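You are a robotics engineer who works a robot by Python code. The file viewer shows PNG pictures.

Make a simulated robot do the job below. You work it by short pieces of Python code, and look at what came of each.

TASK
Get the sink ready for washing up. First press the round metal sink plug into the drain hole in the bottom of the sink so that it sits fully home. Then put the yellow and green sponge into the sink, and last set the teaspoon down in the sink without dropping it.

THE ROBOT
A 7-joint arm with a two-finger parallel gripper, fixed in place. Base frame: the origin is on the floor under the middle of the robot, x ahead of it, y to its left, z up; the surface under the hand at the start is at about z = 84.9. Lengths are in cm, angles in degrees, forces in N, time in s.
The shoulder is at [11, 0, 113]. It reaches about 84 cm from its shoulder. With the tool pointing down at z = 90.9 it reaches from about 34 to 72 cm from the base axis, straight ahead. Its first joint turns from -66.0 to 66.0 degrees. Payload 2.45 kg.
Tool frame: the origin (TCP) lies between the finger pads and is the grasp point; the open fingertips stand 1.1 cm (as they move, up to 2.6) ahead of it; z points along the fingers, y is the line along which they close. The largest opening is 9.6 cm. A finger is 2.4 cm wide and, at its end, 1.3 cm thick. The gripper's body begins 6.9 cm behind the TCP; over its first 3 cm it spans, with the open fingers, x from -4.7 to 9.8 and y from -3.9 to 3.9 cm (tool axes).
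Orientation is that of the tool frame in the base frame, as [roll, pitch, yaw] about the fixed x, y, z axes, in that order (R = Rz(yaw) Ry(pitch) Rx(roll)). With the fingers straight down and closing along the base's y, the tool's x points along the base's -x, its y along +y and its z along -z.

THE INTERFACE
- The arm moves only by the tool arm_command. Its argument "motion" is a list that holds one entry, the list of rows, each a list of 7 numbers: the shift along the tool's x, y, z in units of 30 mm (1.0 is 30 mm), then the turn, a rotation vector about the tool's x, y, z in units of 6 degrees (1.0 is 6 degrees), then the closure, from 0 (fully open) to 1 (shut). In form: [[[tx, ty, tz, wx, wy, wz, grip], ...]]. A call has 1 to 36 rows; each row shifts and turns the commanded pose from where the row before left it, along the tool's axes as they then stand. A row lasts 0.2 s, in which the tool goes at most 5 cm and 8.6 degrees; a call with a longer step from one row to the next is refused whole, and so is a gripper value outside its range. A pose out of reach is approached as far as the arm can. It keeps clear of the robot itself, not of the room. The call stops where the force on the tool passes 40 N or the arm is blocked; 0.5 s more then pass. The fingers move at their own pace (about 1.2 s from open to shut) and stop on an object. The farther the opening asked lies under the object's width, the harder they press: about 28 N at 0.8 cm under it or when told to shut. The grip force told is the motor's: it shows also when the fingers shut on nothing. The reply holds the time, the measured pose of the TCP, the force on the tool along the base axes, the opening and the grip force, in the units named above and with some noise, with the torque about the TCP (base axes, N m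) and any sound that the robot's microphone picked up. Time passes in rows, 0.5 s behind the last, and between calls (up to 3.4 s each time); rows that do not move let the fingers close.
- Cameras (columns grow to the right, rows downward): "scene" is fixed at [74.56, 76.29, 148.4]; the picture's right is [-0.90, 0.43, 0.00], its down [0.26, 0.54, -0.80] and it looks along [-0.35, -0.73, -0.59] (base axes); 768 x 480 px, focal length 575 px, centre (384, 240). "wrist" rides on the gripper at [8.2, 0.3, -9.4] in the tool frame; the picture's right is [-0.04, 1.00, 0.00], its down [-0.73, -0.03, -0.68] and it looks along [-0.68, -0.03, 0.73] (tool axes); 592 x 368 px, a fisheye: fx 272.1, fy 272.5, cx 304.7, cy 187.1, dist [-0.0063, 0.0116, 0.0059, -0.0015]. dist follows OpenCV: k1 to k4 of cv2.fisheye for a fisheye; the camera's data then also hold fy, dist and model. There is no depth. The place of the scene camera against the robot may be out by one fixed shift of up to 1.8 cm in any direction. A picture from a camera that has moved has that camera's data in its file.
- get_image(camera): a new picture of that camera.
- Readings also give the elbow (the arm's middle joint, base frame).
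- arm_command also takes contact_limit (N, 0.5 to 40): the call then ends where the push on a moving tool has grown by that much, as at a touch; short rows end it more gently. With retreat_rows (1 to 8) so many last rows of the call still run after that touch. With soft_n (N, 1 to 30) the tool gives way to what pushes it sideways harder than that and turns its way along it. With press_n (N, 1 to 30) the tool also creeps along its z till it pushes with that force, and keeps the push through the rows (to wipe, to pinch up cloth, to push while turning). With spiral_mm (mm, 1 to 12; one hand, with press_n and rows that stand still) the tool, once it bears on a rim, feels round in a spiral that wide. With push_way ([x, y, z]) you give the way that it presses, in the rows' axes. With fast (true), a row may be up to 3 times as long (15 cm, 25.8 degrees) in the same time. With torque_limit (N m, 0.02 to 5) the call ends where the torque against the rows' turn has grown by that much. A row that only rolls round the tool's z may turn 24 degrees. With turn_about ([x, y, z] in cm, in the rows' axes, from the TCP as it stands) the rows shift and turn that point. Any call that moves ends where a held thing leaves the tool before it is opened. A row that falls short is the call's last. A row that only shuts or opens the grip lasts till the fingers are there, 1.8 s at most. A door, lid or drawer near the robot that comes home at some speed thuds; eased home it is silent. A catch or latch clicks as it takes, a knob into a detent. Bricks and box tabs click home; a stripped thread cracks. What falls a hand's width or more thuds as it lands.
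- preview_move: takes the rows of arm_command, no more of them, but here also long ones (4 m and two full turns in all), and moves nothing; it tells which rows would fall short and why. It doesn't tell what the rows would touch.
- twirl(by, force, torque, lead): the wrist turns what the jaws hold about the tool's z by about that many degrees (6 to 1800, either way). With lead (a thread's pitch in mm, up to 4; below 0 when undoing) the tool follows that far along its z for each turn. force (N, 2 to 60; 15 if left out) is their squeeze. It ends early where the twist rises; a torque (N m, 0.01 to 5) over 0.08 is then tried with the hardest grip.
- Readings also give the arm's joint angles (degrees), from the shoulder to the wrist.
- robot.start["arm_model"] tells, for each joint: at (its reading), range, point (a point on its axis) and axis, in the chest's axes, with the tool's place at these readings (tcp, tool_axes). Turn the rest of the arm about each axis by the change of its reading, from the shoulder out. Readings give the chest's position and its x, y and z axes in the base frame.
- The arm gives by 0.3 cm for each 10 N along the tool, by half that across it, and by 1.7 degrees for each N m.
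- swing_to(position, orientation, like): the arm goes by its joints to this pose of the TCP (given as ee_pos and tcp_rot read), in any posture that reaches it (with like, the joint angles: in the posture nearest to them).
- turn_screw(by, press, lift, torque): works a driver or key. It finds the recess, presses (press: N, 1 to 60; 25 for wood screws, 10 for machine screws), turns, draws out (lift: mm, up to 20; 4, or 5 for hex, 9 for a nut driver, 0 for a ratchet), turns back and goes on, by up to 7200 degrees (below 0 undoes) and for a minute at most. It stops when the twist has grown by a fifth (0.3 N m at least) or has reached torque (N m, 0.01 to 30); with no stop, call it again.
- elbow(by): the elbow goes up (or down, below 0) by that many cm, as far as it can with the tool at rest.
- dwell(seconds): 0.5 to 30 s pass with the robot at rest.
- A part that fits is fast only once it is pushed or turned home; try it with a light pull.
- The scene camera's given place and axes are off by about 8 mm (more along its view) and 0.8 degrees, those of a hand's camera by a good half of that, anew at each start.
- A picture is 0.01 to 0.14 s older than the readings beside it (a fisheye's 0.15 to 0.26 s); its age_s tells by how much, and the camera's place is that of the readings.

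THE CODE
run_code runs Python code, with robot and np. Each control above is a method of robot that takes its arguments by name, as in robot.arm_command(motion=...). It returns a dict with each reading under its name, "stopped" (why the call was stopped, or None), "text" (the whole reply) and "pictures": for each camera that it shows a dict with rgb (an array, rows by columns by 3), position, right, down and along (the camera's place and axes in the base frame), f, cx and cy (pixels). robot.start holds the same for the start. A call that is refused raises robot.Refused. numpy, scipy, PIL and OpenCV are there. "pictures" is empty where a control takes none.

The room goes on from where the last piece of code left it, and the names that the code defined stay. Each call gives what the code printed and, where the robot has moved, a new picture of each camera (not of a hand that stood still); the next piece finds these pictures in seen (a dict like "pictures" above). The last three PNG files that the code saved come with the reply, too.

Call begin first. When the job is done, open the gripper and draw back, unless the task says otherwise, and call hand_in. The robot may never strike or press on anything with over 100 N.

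Request:
begin()

```text
The code runs in /workdir/runs/start0.
t: 0.0
ee_pos: [38.23, -2.74, 106.8]
tcp_rot: [-180.0, 0.0, 179.9]
contact_force: [0.3, -1.2, -0.3]
wrist_torque: [0.03, 0.02, 0.01]
grip_width: 9.6
finger_force: 0.0
joint angles: [4.5, -0.2, -1.4, 129.6, 0.0, 50.6, -5.9]
elbow: [13.67, -0.18, 145.33]
chest position: [11.01, -0.05, 113.19]
chest axes: [[1.0, 0.0004, 0.0], [-0.0004, 1.0, 0.0], [0.0, 0.0, 1.0]]
at 0 s; pictures: scene, wrist
```

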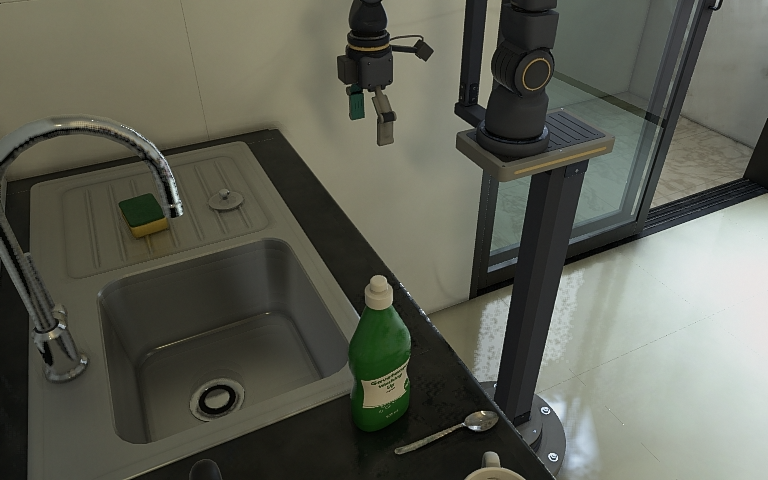

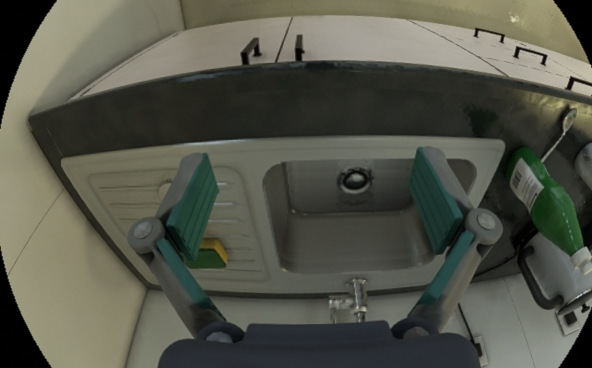

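```python
import numpy as np, cv2
from PIL import Image
s=robot.start
for k,v in s.items():
    if k!='pictures': print(k,':',v)
for c,p in s['pictures'].items():
    print(c,{k:(v if k!='rgb' else v.shape) for k,v in p.items()})
im=s['pictures']['scene']['rgb']
Image.fromarray(im).resize((1536,960),Image.LANCZOS).save('a.png')
im=s['pictures']['wrist']['rgb']
Image.fromarray(im).resize((592*3,368*3),Image.LANCZOS).save('b.png')
```

```text
stopped : None
text : t: 0.0
ee_pos: [38.23, -2.74, 106.8]
tcp_rot: [-180.0, 0.0, 179.9]
contact_force: [0.3, -1.2, -0.3]
wrist_torque: [0.03, 0.02, 0.01]
grip_width: 9.6
finger_force: 0.0
joint angles: [4.5, -0.2, -1.4, 129.6, 0.0, 50.6, -5.9]
elbow: [13.67, -0.18, 145.33]
chest position: [11.01, -0.05, 113.19]
chest axes: [[1.0, 0.0004, 0.0], [-0.0004, 1.0, 0.0], [0.0, 0.0, 1.0]]
t : 0.0
ee_pos : [38.23, -2.74, 106.8]
tcp_rot : [-180.0, 0.0, 179.9]
contact_force : [0.3, -1.2, -0.3]
wrist_torque : [0.03, 0.02, 0.01]
grip_width : 9.6
finger_force : 0.0
joint angles : [4.5, -0.2, -1.4, 129.6, 0.0, 50.6, -5.9]
elbow : [13.67, -0.18, 145.33]
chest position : [11.01, -0.05, 113.19]
chest axes : [[1.0, 0.0004, 0.0], [-0.0004, 1.0, 0.0], [0.0, 0.0, 1.0]]
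arm_model : {'at': [4.47, -0.23, -1.41, 129.63, -0.01, 50.6, -5.9], 'range': [[-64.0, 64.0], [-84.0, 118.0], [-147.0, 147.0], [2.0, 147.0], [-164.0, 164.0], [-115.0, 115.0], [-172.0, 172.0]], 'point': [[0.0, 0.0, -11.6], [0.0, 0.0, 0.0], [-0.04, 0.0, 9.67], [2.64, -0.27, 32.25], [11.71, -1.21, 28.35], [27.26, -2.81, 15.51], [27.26, -2.81, 9.01]], 'axis': [[0.0, 0.0, -1.0], [0.078, 0.997, 0.0], [-0.004, 0.0003, 1.0], [0.1025, 0.9947, 0.0001], [0.7686, -0.0792, -0.6348], [0.1024, 0.9947, -0.0001], [-0.0001, -0.0001, -1.0]], 'slides': [False, False, False, False, False, False, False], 'tcp': [27.26, -2.81, -6.15], 'tool_axes': [[-1.0, -0.0005, 0.0001], [-0.0005, 1.0, -0.0001], [-0.0001, -0.0001, -1.0]]}
scene {'position': array([ 74.56,  76.29, 148.4 ]), 'right': array([-0.9014,  0.433 ,  0.    ]), 'down': array([ 0.2571,  0.5352, -0.8046]), 'along': array([-0.3484, -0.7253, -0.5938]), 'f': 574.6, 'cx': 384.0, 'cy': 240.0, 'age_s': 0.132, 'rgb': (480, 768, 3)}
wrist {'position': array([ 30.06,  -2.49, 116.23]), 'right': array([ 3.820e-02,  9.992e-01, -4.000e-04]), 'down': array([ 0.7344, -0.0278,  0.6781]), 'along': array([ 0.6776, -0.0261, -0.735 ]), 'f': 272.1, 'cx': 304.7, 'cy': 187.1, 'fy': 272.5, 'dist': array([-0.0063,  0.0116,  0.0059, -0.0015]), 'model': 'fisheye', 'age_s': 0.18, 'rgb': (368, 592, 3)}
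at 0 s; pictures: a.png, b.png
```

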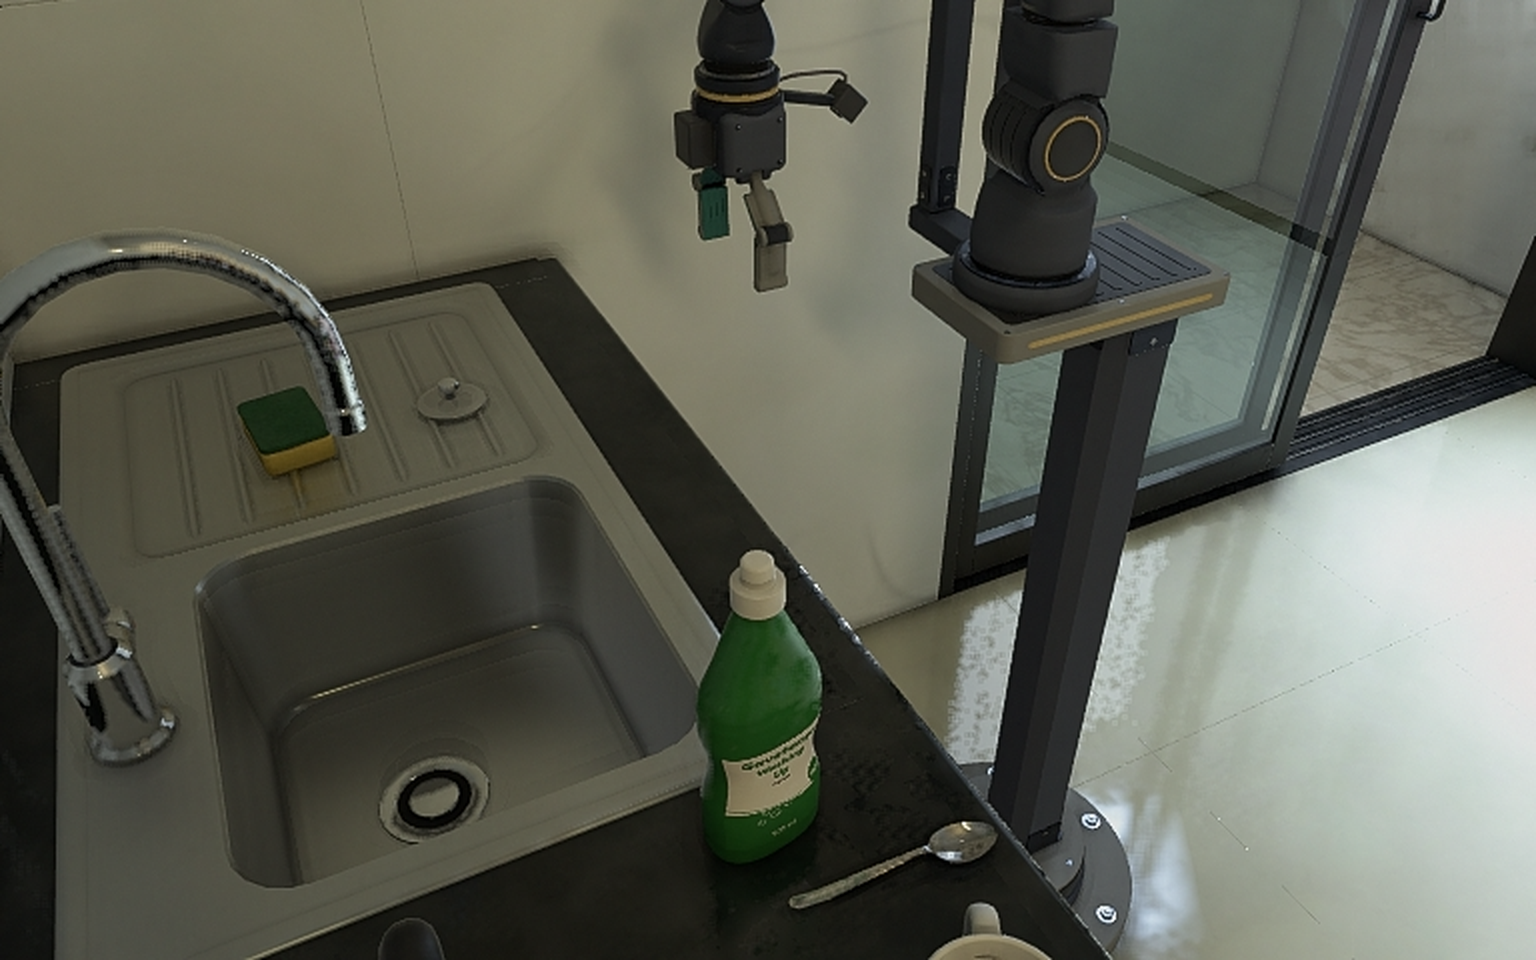

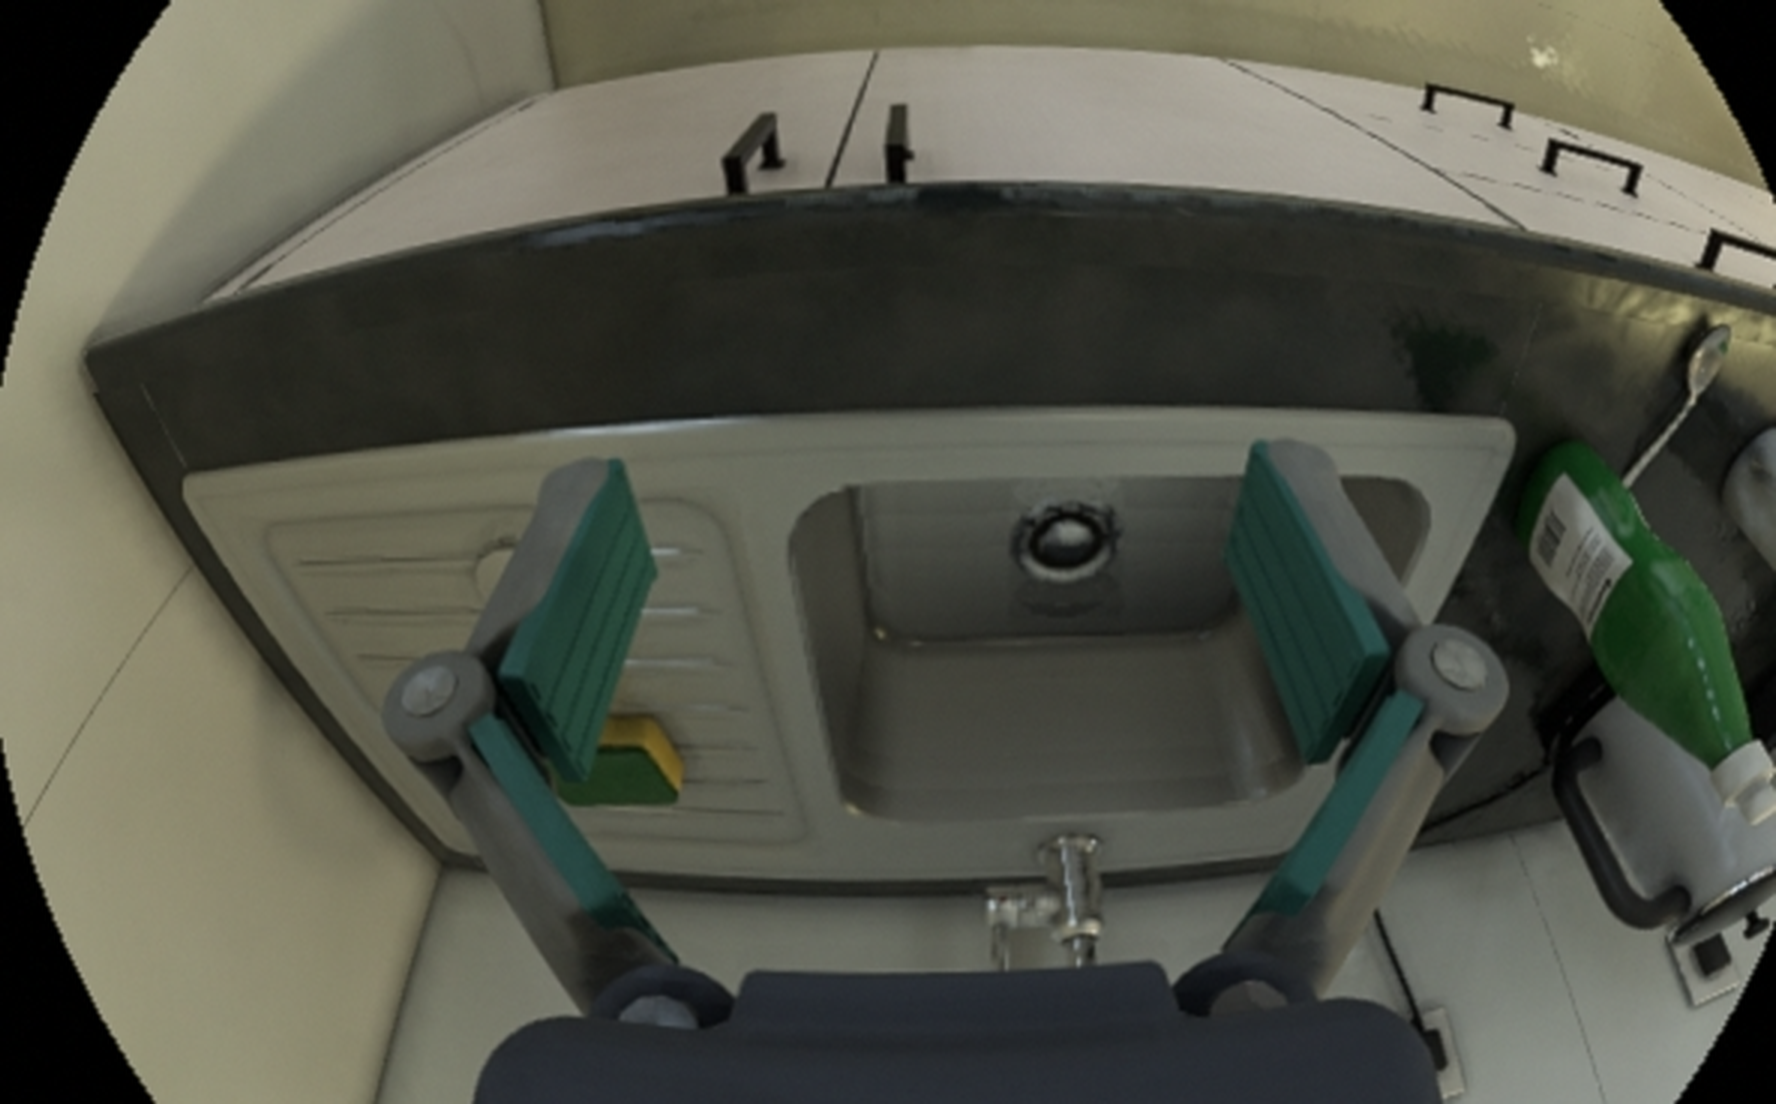

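```python
from scipy.spatial.transform import Rotation as Rot
np.set_printoptions(precision=2,suppress=True)
def ray(p,u,v):
    if p.get('model')=='fisheye':
        K=np.array([[p['f'],0,p['cx']],[0,p['fy'],p['cy']],[0,0,1.]])
        x=(u-p['cx'])/p['f']; y=(v-p['cy'])/p['fy']; td=np.hypot(x,y); k=p['dist']
        th=td
        for _ in range(20):
            th=td/(1+k[0]*th**2+k[1]*th**4+k[2]*th**6+k[3]*th**8)
        s=np.sin(th)/max(td,1e-9)
        d=np.array([x*s,y*s,np.cos(th)])
    else:
        d=np.array([(u-p['cx'])/p['f'],(v-p['cy'])/p['f'],1.])
    w=d[0]*np.array(p['right'])+d[1]*np.array(p['down'])+d[2]*np.array(p['along'])
    return np.array(p['position'],float),w/np.linalg.norm(w)
def proj(p,X):
    X=np.atleast_2d(X)-np.array(p['position'])
    x=X@np.array(p['right']);y=X@np.array(p['down']);z=X@np.array(p['along'])
    if p.get('model')=='fisheye':
        r=np.hypot(x,y);th=np.arctan2(r,z);k=p['dist']
        td=th*(1+k[0]*th**2+k[1]*th**4+k[2]*th**6+k[3]*th**8)
        return np.c_[p['cx']+p['f']*td*x/r,p['cy']+p['fy']*td*y/r]
    return np.c_[p['cx']+p['f']*x/z,p['cy']+p['f']*y/z]
def onz(p,u,v,z):
    o,d=ray(p,u,v); return o+d*(z-o[2])/d[2]
def tri(obs):
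    A=np.zeros((3,3));b=np.zeros(3);R=[]
    for p,u,v in obs:
        o,d=ray(p,u,v);M=np.eye(3)-np.outer(d,d);A+=M;b+=M@o;R.append((M,o))
    X=np.linalg.solve(A,b)
    return X,[round(float(np.linalg.norm(M@(X-o))),2) for M,o in R]
S0=s['pictures']['scene'];W0=s['pictures']['wrist']
print('drain',tri([(S0,217,399),(W0,355,181)]))
print('tap base',tri([(S0,66,370),(W0,357,283)]))
print('spoon bowl',tri([(S0,481,421),(W0,569,120)]))
print('bottle top',tri([(S0,379,281),(W0,586,267)]))
print('counter corner',tri([(S0,277,129),(W0,29,118)]))
for n,(u,v) in dict(plug=(226,201),sponge=(143,214),sp_end=(396,452),sp_bowl=(481,421),bottle=(381,412),mug=(490,480),c1=(97,293),c2=(280,235),c3=(120,447),c4=(360,330),e1=(277,129),e2=(555,478)).items():
    print(n,onz(S0,u,v,85))
def crop(p,box,sc,name,gain=1.0):
    im=np.clip(p['rgb'].astype(float)*gain,0,255).astype(np.uint8)
    x0,y0,x1,y1=box
    Image.fromarray(im[y0:y1,x0:x1]).resize(((x1-x0)*sc,(y1-y0)*sc),Image.BICUBIC).save(name)
crop(S0,(100,160,270,260),8,'a.png',1.6)
crop(S0,(160,350,280,440),10,'b.png',1.6)
crop(S0,(340,370,560,480),6,'c.png',1.6)
```

```text
drain (array([72.9 ,  7.68, 68.43]), [0.25, 0.25])
tap base (array([91.38,  8.08, 85.51]), [0.15, 0.15])
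spoon bowl (array([43.83, 41.13, 86.72]), [0.18, 0.18])
bottle top (array([ 54.04,  33.27, 107.59]), [0.42, 0.42])
counter corner (array([ 40.65, -56.65,  83.59]), [0.67, 0.67])
plug [ 60.69 -27.26  85.  ]
sponge [ 76.61 -29.62  85.  ]
sp_end [55.17 39.36 85.  ]
sp_bowl [43.16 40.1  85.  ]
bottle [54.3  33.19 85.  ]
mug [46.79 47.53 85.  ]
c1 [86.48 -8.39 85.  ]
c2 [ 54.3  -11.04  85.  ]
c3 [85.92 23.81 85.  ]
c4 [50.74 18.2  85.  ]
e1 [ 41.27 -55.22  85.  ]
e2 [39.67 50.66 85.  ]
at 0 s; pictures: a.png, b.png, c.png
```

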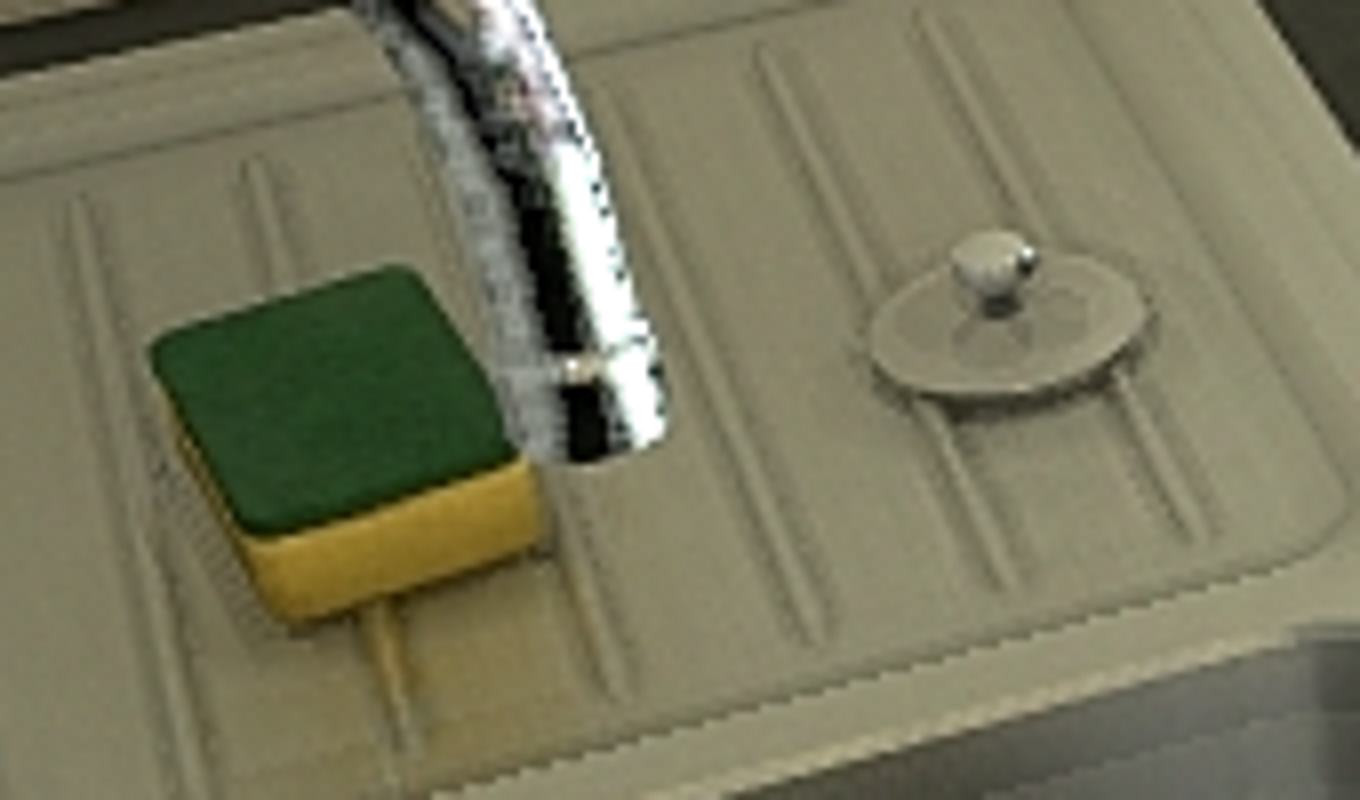

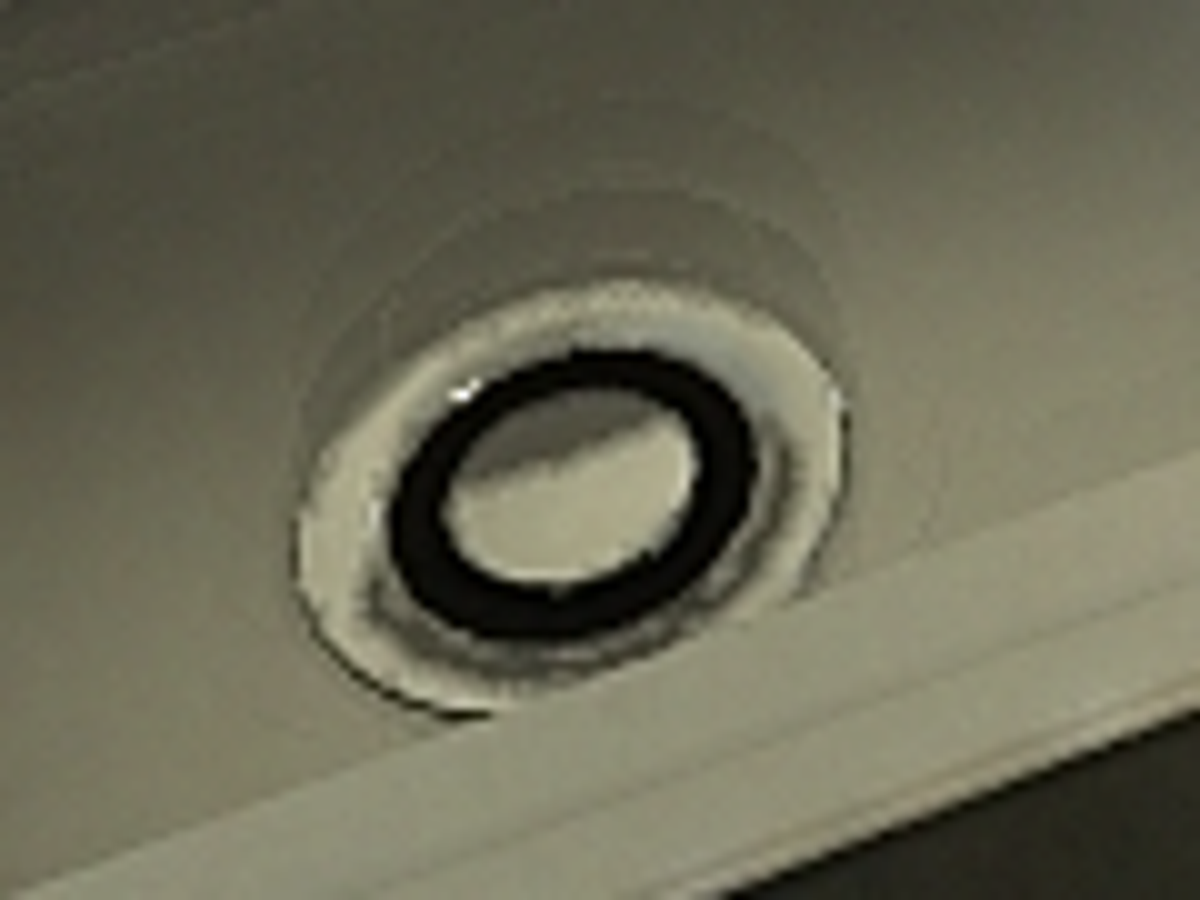

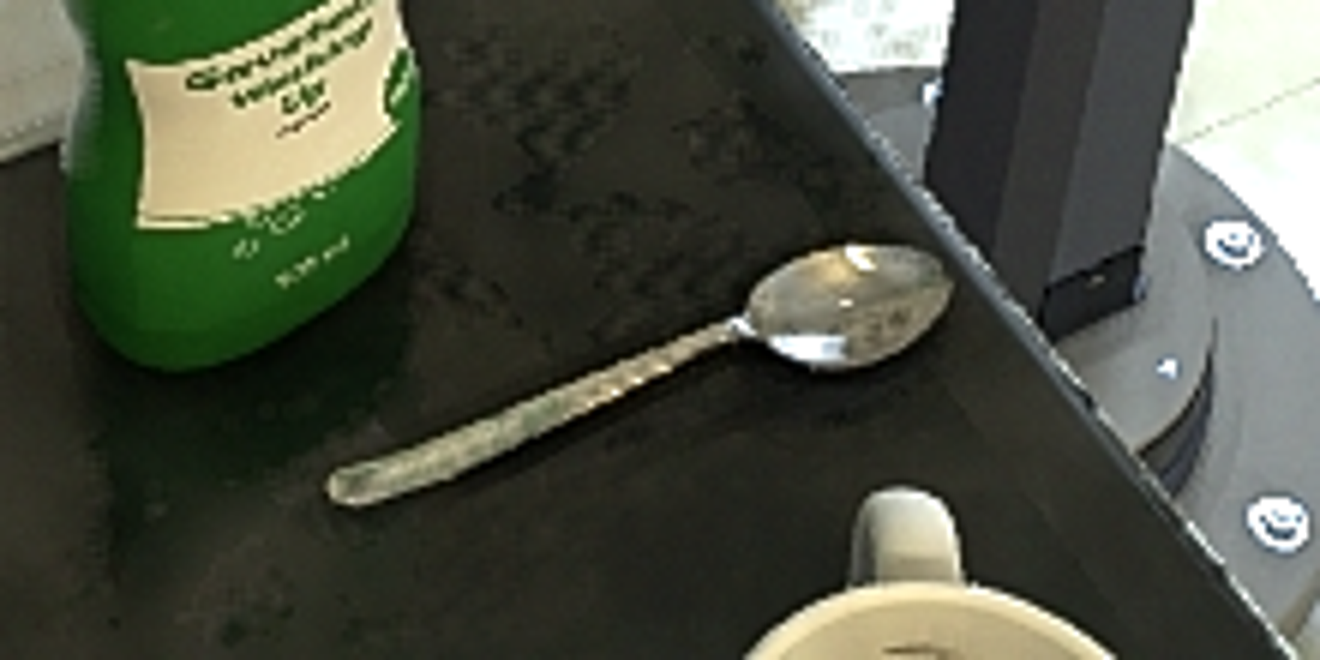

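```python
last=robot.start
def Rm(r): return Rot.from_euler('xyz',r,degrees=True).as_matrix()
def pose(): return np.array(last['ee_pos'],float),Rm(last['tcp_rot'])
R0=np.array([[-1,0,0],[0,1,0],[0,0,-1.]])
def ori(yaw=0,tilt=0,spin=0):
    # tilt: fingers lean toward heading 'yaw' ; spin: about own z
    return Rot.from_euler('z',yaw,degrees=True).as_matrix()@Rot.from_euler('y',-tilt,degrees=True).as_matrix()@R0@Rot.from_euler('z',spin,degrees=True).as_matrix()
def rows_to(p0,Ra,p1,Rb,g,step=2.0,ang=5.0,n=None):
    p1=np.array(p1,float)
    rv=Rot.from_matrix(Ra.T@Rb).as_rotvec()
    if n is None: n=max(1,int(np.ceil(max(np.linalg.norm(p1-p0)/step,np.degrees(np.linalg.norm(rv))/ang))))
    rows=[];Rc=Ra.copy()
    for i in range(n):
        t=Rc.T@((p1-p0)/n)/3.0
        rows.append([*map(float,t),*map(float,np.degrees(rv/n)/6.0),float(g)])
        Rc=Rc@Rot.from_rotvec(rv/n).as_matrix()
    return rows
G=0.0
def show(r):
    print('pos',r['ee_pos'],'rot',r['tcp_rot'],'F',r['contact_force'],'T',r['wrist_torque'],'w',r['grip_width'],'ff',r['finger_force'],'stop',r['stopped'])
    print('   q',r['joint angles'],'elbow',r['elbow'])
    ex=[l for l in r['text'].split('\n') if l.split(':')[0] not in('t','ee_pos','tcp_rot','contact_force','wrist_torque','grip_width','finger_force','joint angles','elbow','chest position','chest axes')]
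    if ex: print('   ',ex)
def cmd(rows,**k):
    global last
    r=robot.arm_command(motion=[rows],**k);last=r;show(r);return r
def go(p1,Rb=None,g=None,step=2.0,ang=5.0,**k):
    global G
    if g is not None: G=g
    p0,Ra=pose()
    if Rb is None: Rb=Ra
    rows=rows_to(p0,Ra,p1,Rb,G,step,ang)
    while rows:
        r=cmd(rows[:36],**k);rows=rows[36:]
        if r['stopped']: break
    return r
def prev(wps):
    p0,Ra=pose();rows=[]
    for p1,Rb in wps:
        rows+=rows_to(p0,Ra,p1,Rb,G,step=6,ang=15);p0=np.array(p1,float);Ra=Rb
    r=robot.preview_move(motion=[rows]);print(len(rows),r['text'] if isinstance(r,dict) else r)
def pics():
    out={}
    for c in('scene','wrist'):
        r=robot.get_image(camera=c);out[c]=r['pictures'][c]
    return out
o,d=ray(S0,175,214);print('spout if y=8',o+d*(8-o[1])/d[1])
o,d=ray(S0,75,118);print('arch if y=8',o+d*(8-o[1])/d[1])
for t in (0,10,15,20,25,30):
    print('tilt',t);prev([([60,6,95],ori(7,t)),([73,7.7,71],ori(7,t))])
for t in (0,20,30):
    print('sponge tilt',t);prev([([76,-26,86.5],ori(-22,t))])
```

```text
spout if y=8 [ 72.14   8.   106.43]
arch if y=8 [ 79.77   8.   121.45]
tilt 0
10 would fall short: row 10 (row 10: the arm is stretched; short by 4.6 cm and 0.0 degrees; no clear posture reaches the last pose from here; it does with the tool turned by [4.0, -30.0, 0.0] degrees about the base axes)
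tilt 10
10 every row is in reach
tilt 15
10 every row is in reach
tilt 20
10 every row is in reach
tilt 25
10 every row is in reach
tilt 30
10 every row is in reach
sponge tilt 0
9 would fall short: row 8, 9 (row 8: the arm is stretched; short by 3.3 cm and 1.0 degrees; no clear posture reaches the last pose from here)
sponge tilt 20
9 would fall short: row 9 (row 9: the arm is stretched; short by 0.8 cm and 0.0 degrees; no clear posture reaches the last pose from here; it does with the tool turned by [-11.0, -28.0, 0.0] degrees about the base axes)
sponge tilt 30
9 every row is in reach
at 0 s; pictures: scene, wrist
```

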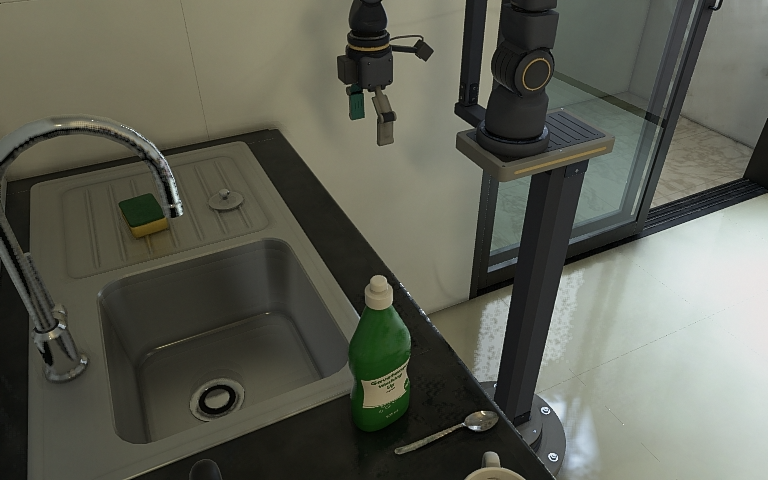

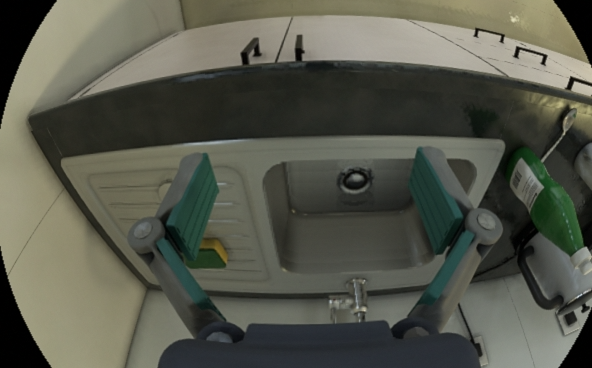

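```python
go([56,6,97],ori(0,0))
robot.dwell(seconds=0.5)
V={}
V['d1']=pics()
crop(V['d1']['wrist'],(0,0,592,368),3,'a.png',1.3)
```

```text
pos [56.07, 5.97, 96.9] rot [-179.9, -0.1, -180.0] F [0.3, 0.5, 0.1] T [0.0, -0.01, -0.02] w 9.6 ff 0.1 stop None
   q [-6.2, 37.6, 1.9, 95.4, -1.6, 47.2, 8.8] elbow [32.59, 2.44, 136.67]
    ["joints allow a turn about the tool's z of: [210.0, -220.0]"]
at 3 s; pictures: scene, wrist, a.png
```

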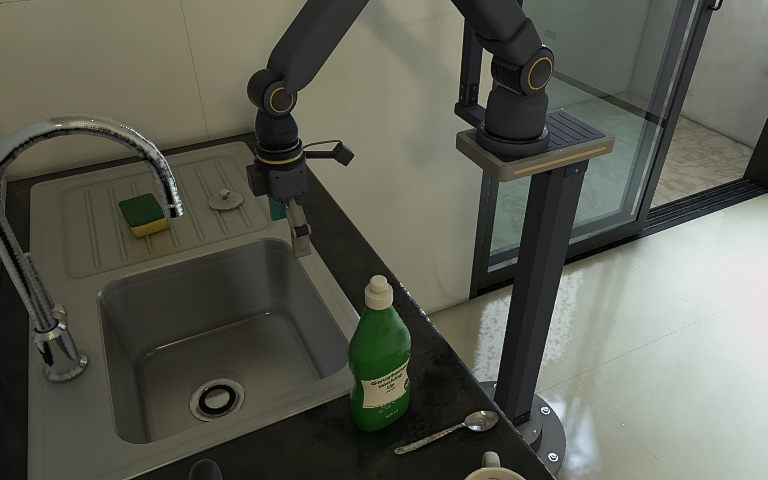

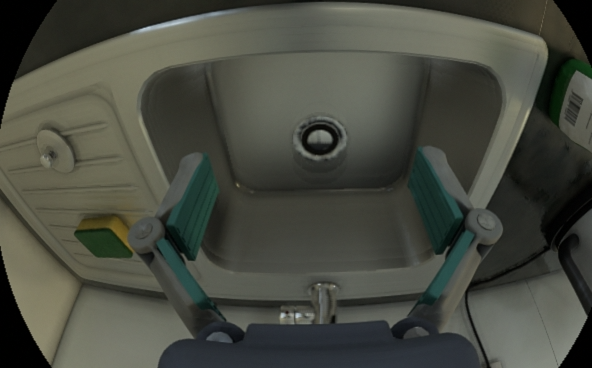

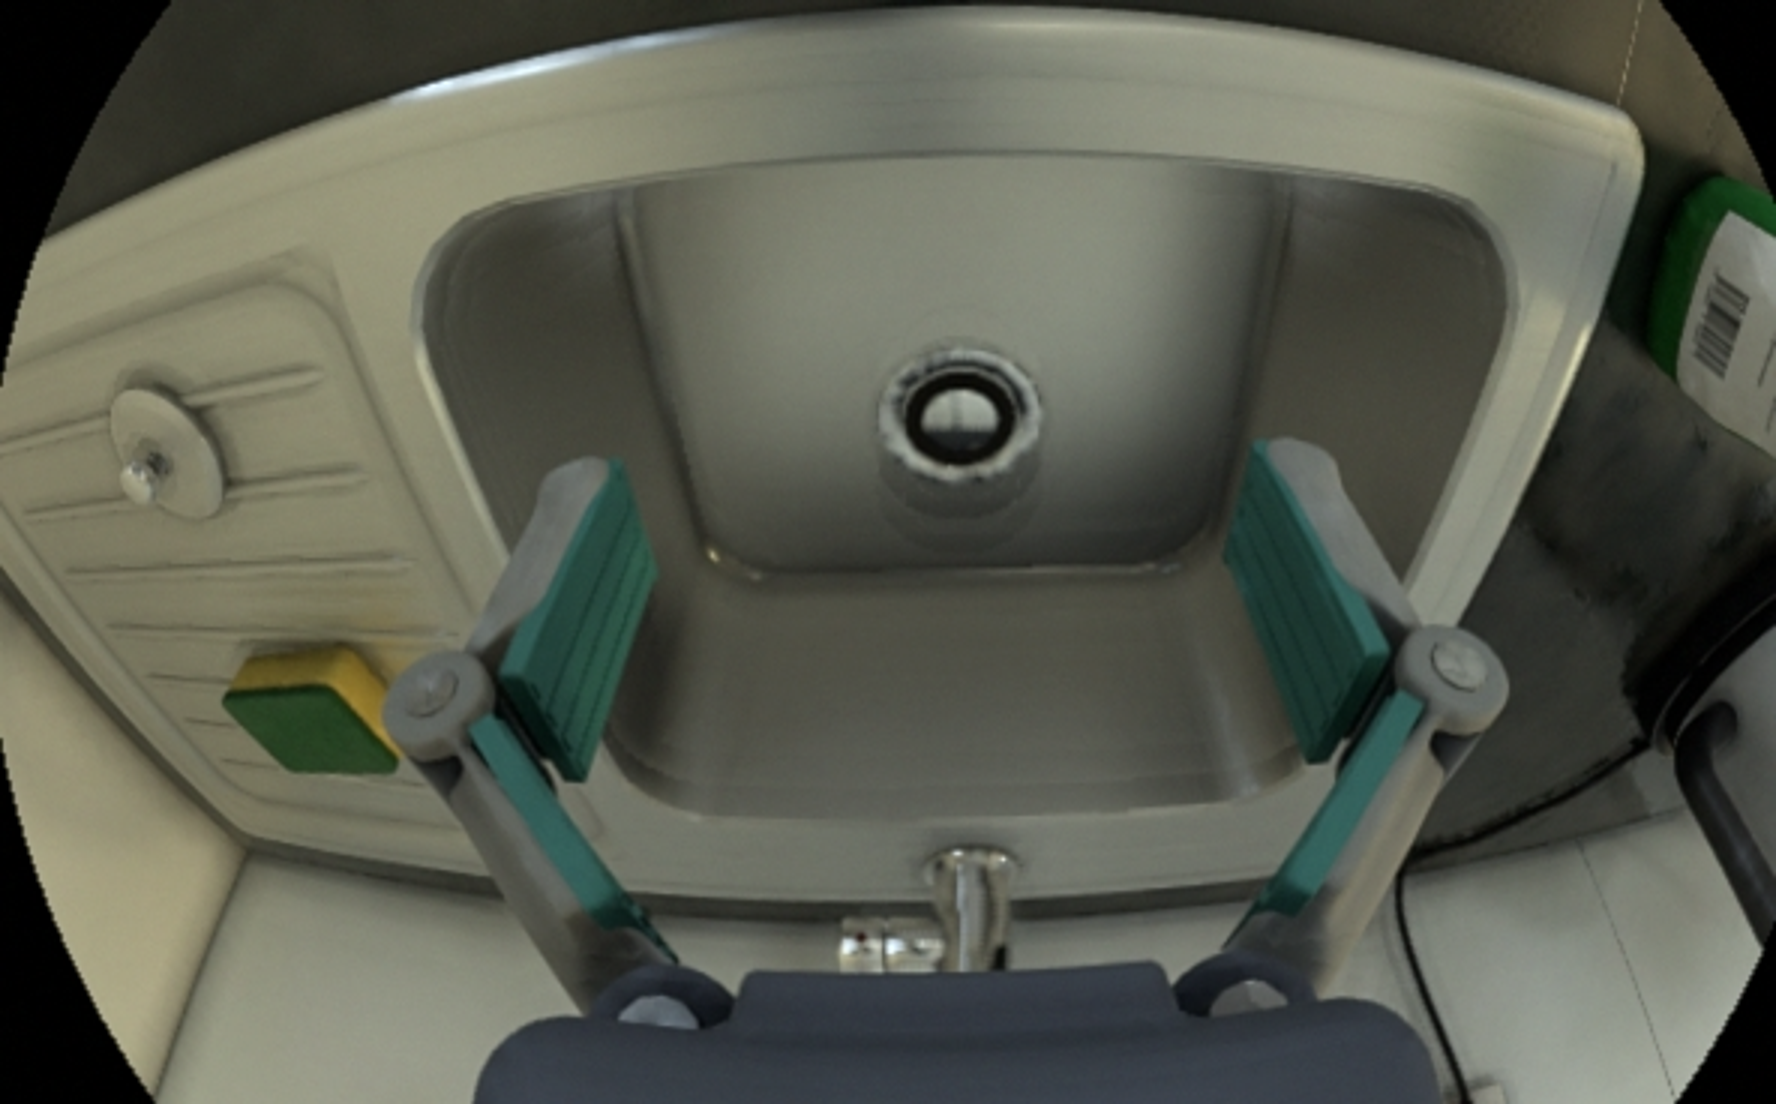

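```python
W=V['d1']['wrist']
print('drain',tri([(S0,217.3,399.3),(W,320,139.5),(W0,355,181)]), tri([(W,320,139.5),(W0,355,181)]))
print('knob',tri([(S0,224.3,193),(W,46,161)]))
print('rim front',onz(W,320,51,85.2),'rim left',onz(W,141,118,85.2),'rim right',onz(W,501,100,85.2),'back',onz(W,300,272,85.2))
go([63,7,88],ori(0,12))
V['d2']=pics()
crop(V['d2']['wrist'],(220,40,400,200),7,'a.png',1.3)
```

```text
drain (array([72.74,  7.75, 68.3 ]), [0.4, 0.36, 0.07]) (array([71.99,  7.76, 69.01]), [0.13, 0.13])
knob (array([ 60.59, -28.12,  86.25]), [0.15, 0.15])
rim front [53.17  7.27 85.2 ] rim left [57.62 -9.99 85.2 ] rim right [56.49 25.15 85.2 ] back [85.28  4.15 85.2 ]
pos [63.0, 7.13, 88.06] rot [179.7, 11.9, 179.8] F [0.6, 0.4, -0.9] T [-0.01, 0.0, 0.02] w 9.6 ff 0.1 stop None
   q [-8.3, 52.0, 0.0, 89.0, -3.1, 27.1, 11.0] elbow [37.41, 4.02, 130.86]
    ["joints allow a turn about the tool's z of: [210.0, -230.0]"]
at 5 s; pictures: scene, wrist, a.png
```

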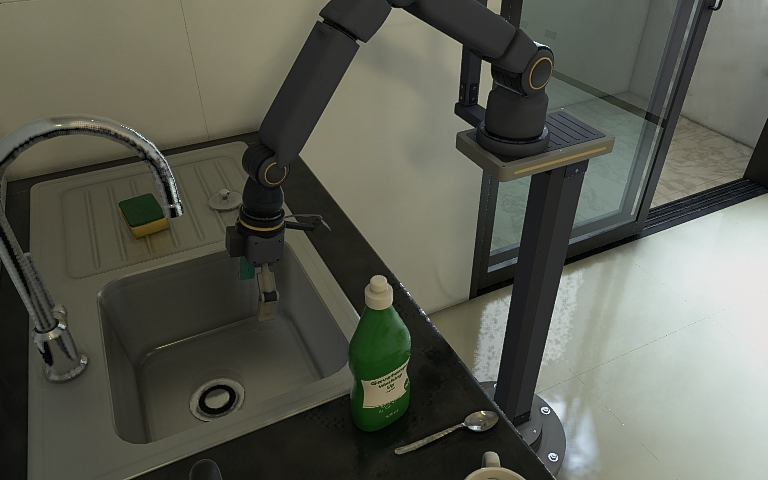

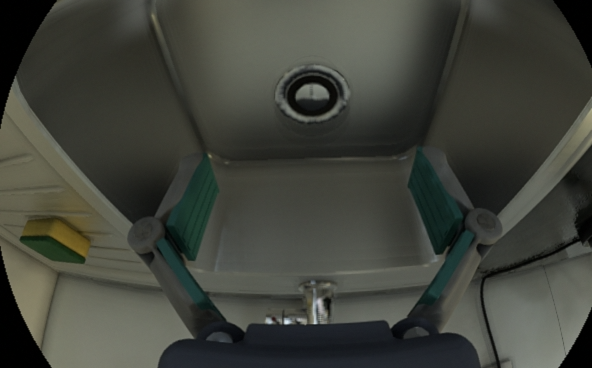

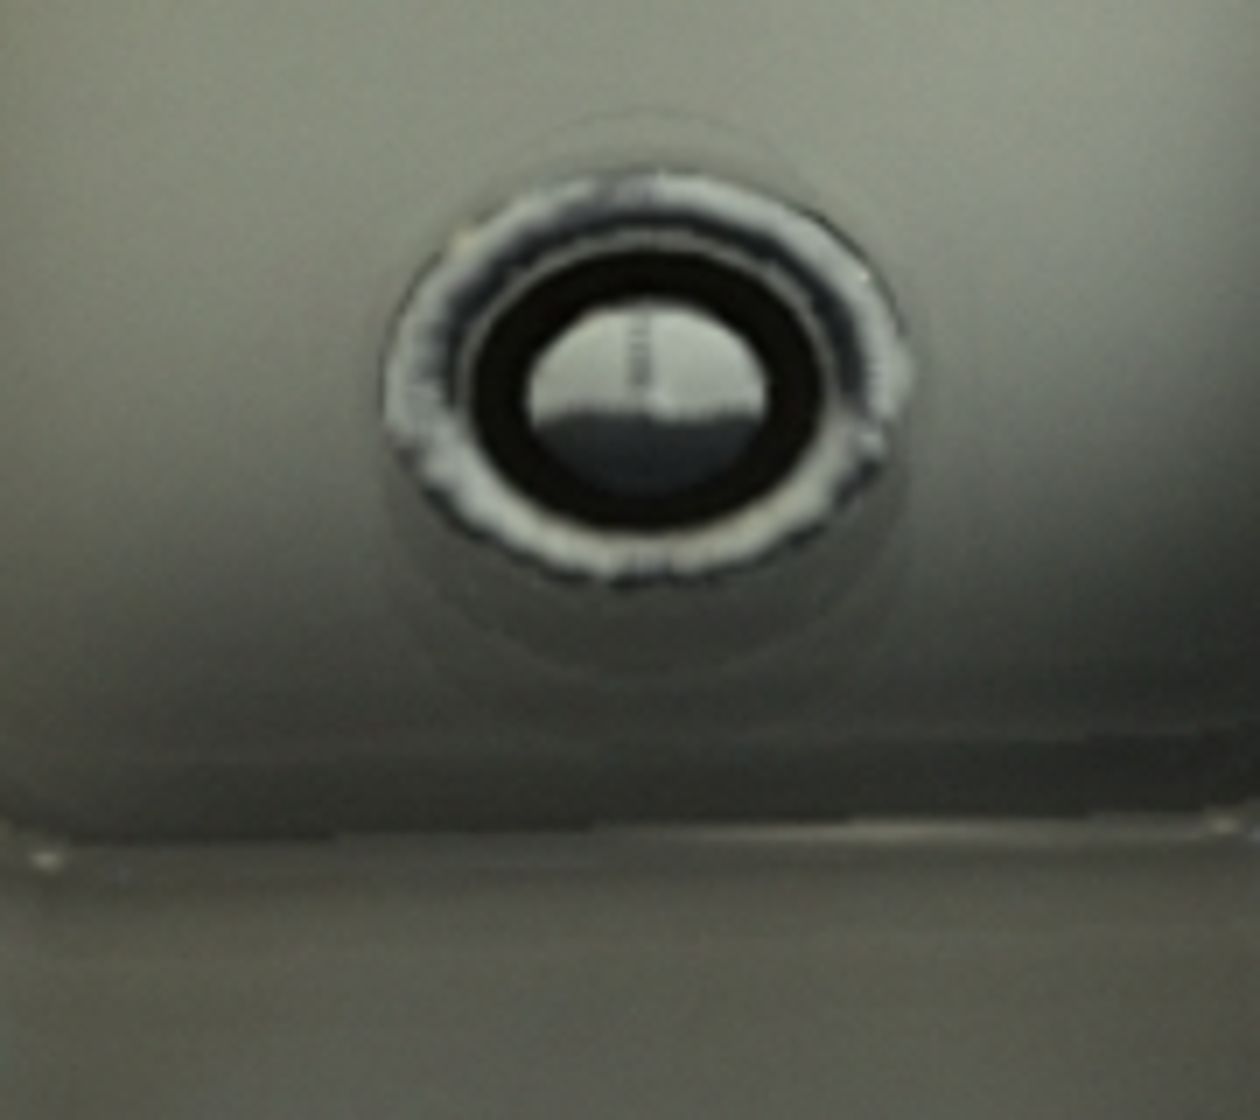

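```python
for uv in[(434,51),(424,62),(422,37),(337,70)]:
    o,d=ray(S0,*uv);X=o+d*(-2.7-o[1])/d[1];print(uv,X,R0.T@(X-np.array(s['ee_pos'])))
print('tcp proj',proj(S0,np.array([[38.23,-2.74+5.4,105.7],[38.23,-2.74-5.4,105.7]])))
go([68,7.5,83],ori(0,12),contact_limit=10)
V['d3']=pics()
crop(V['d3']['wrist'],(220,20,400,180),7,'a.png',1.3)
```

```text
(434, 51) [ 27.79  -2.7  118.3 ] [ 10.44   0.04 -11.5 ]
(424, 62) [ 29.53  -2.7  116.79] [ 8.7   0.04 -9.99]
(422, 37) [ 30.07  -2.7  120.8 ] [  8.16   0.04 -14.  ]
(337, 70) [ 44.42  -2.7  117.82] [ -6.19   0.04 -11.02]
tcp proj [[389.44 149.55]
 [361.94 123.22]]
pos [67.94, 7.46, 83.06] rot [180.0, 12.3, -179.5] F [0.3, -0.1, 0.1] T [0.03, -0.03, 0.0] w 9.6 ff 0.1 stop None
   q [-7.8, 65.2, 0.2, 71.6, -3.2, 31.0, 10.0] elbow [41.03, 4.21, 123.7]
    ["joints allow a turn about the tool's z of: [200.0, -220.0]"]
at 8 s; pictures: scene, wrist, a.png
```

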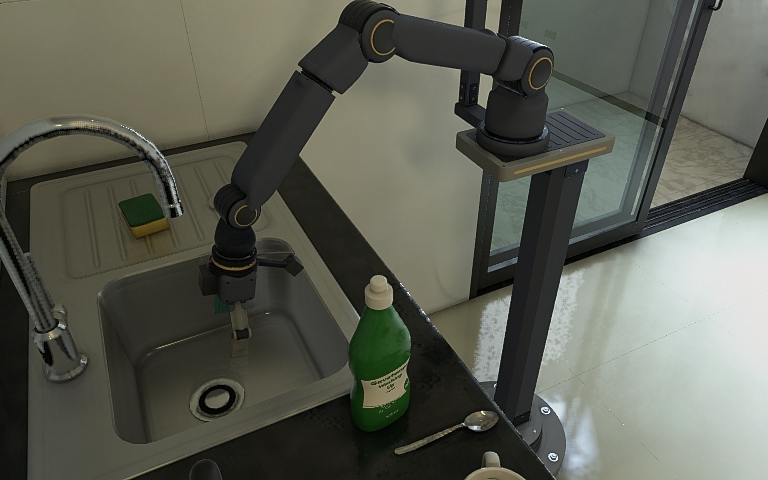

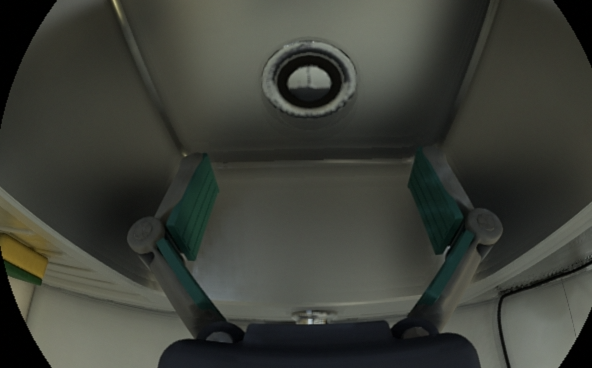

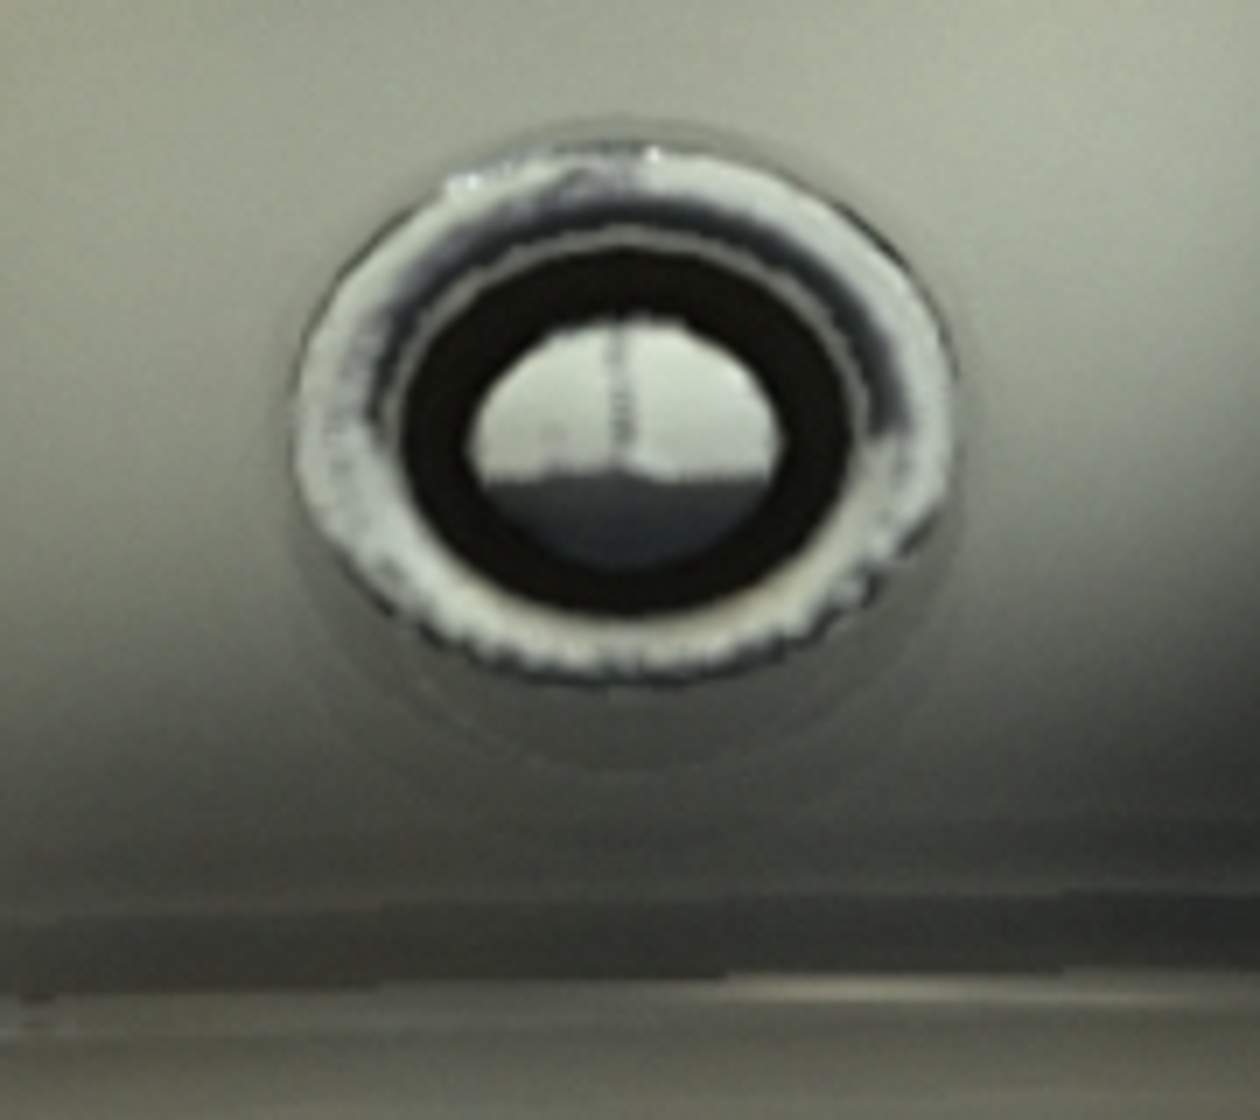

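```python
go([71,7.6,79],ori(0,12),contact_limit=10)
V['d4']=pics()
go([72,7.6,73.5],ori(0,12),contact_limit=8)
V['d5']=pics()
crop(V['d5']['wrist'],(200,30,420,210),6,'a.png',1.3)
```

```text
pos [70.86, 7.49, 79.02] rot [-179.8, 11.9, 179.9] F [-0.2, 0.2, 0.0] T [-0.03, 0.01, 0.0] w 9.6 ff 0.1 stop None
   q [-7.8, 76.0, -0.1, 56.0, -3.0, 36.2, 10.3] elbow [42.68, 4.28, 117.96]
    ["joints allow a turn about the tool's z of: [190.0, -210.0]"]
pos [72.19, 7.72, 73.3] rot [-179.8, 11.9, 179.9] F [0.2, 0.1, 0.1] T [-0.01, -0.03, 0.0] w 9.6 ff 0.0 stop None
   q [-7.9, 88.5, 0.0, 40.3, -2.9, 39.4, 10.1] elbow [43.03, 4.34, 110.96]
    ["joints allow a turn about the tool's z of: [180.0, -200.0]"]
at 13 s; pictures: scene, wrist, a.png
```

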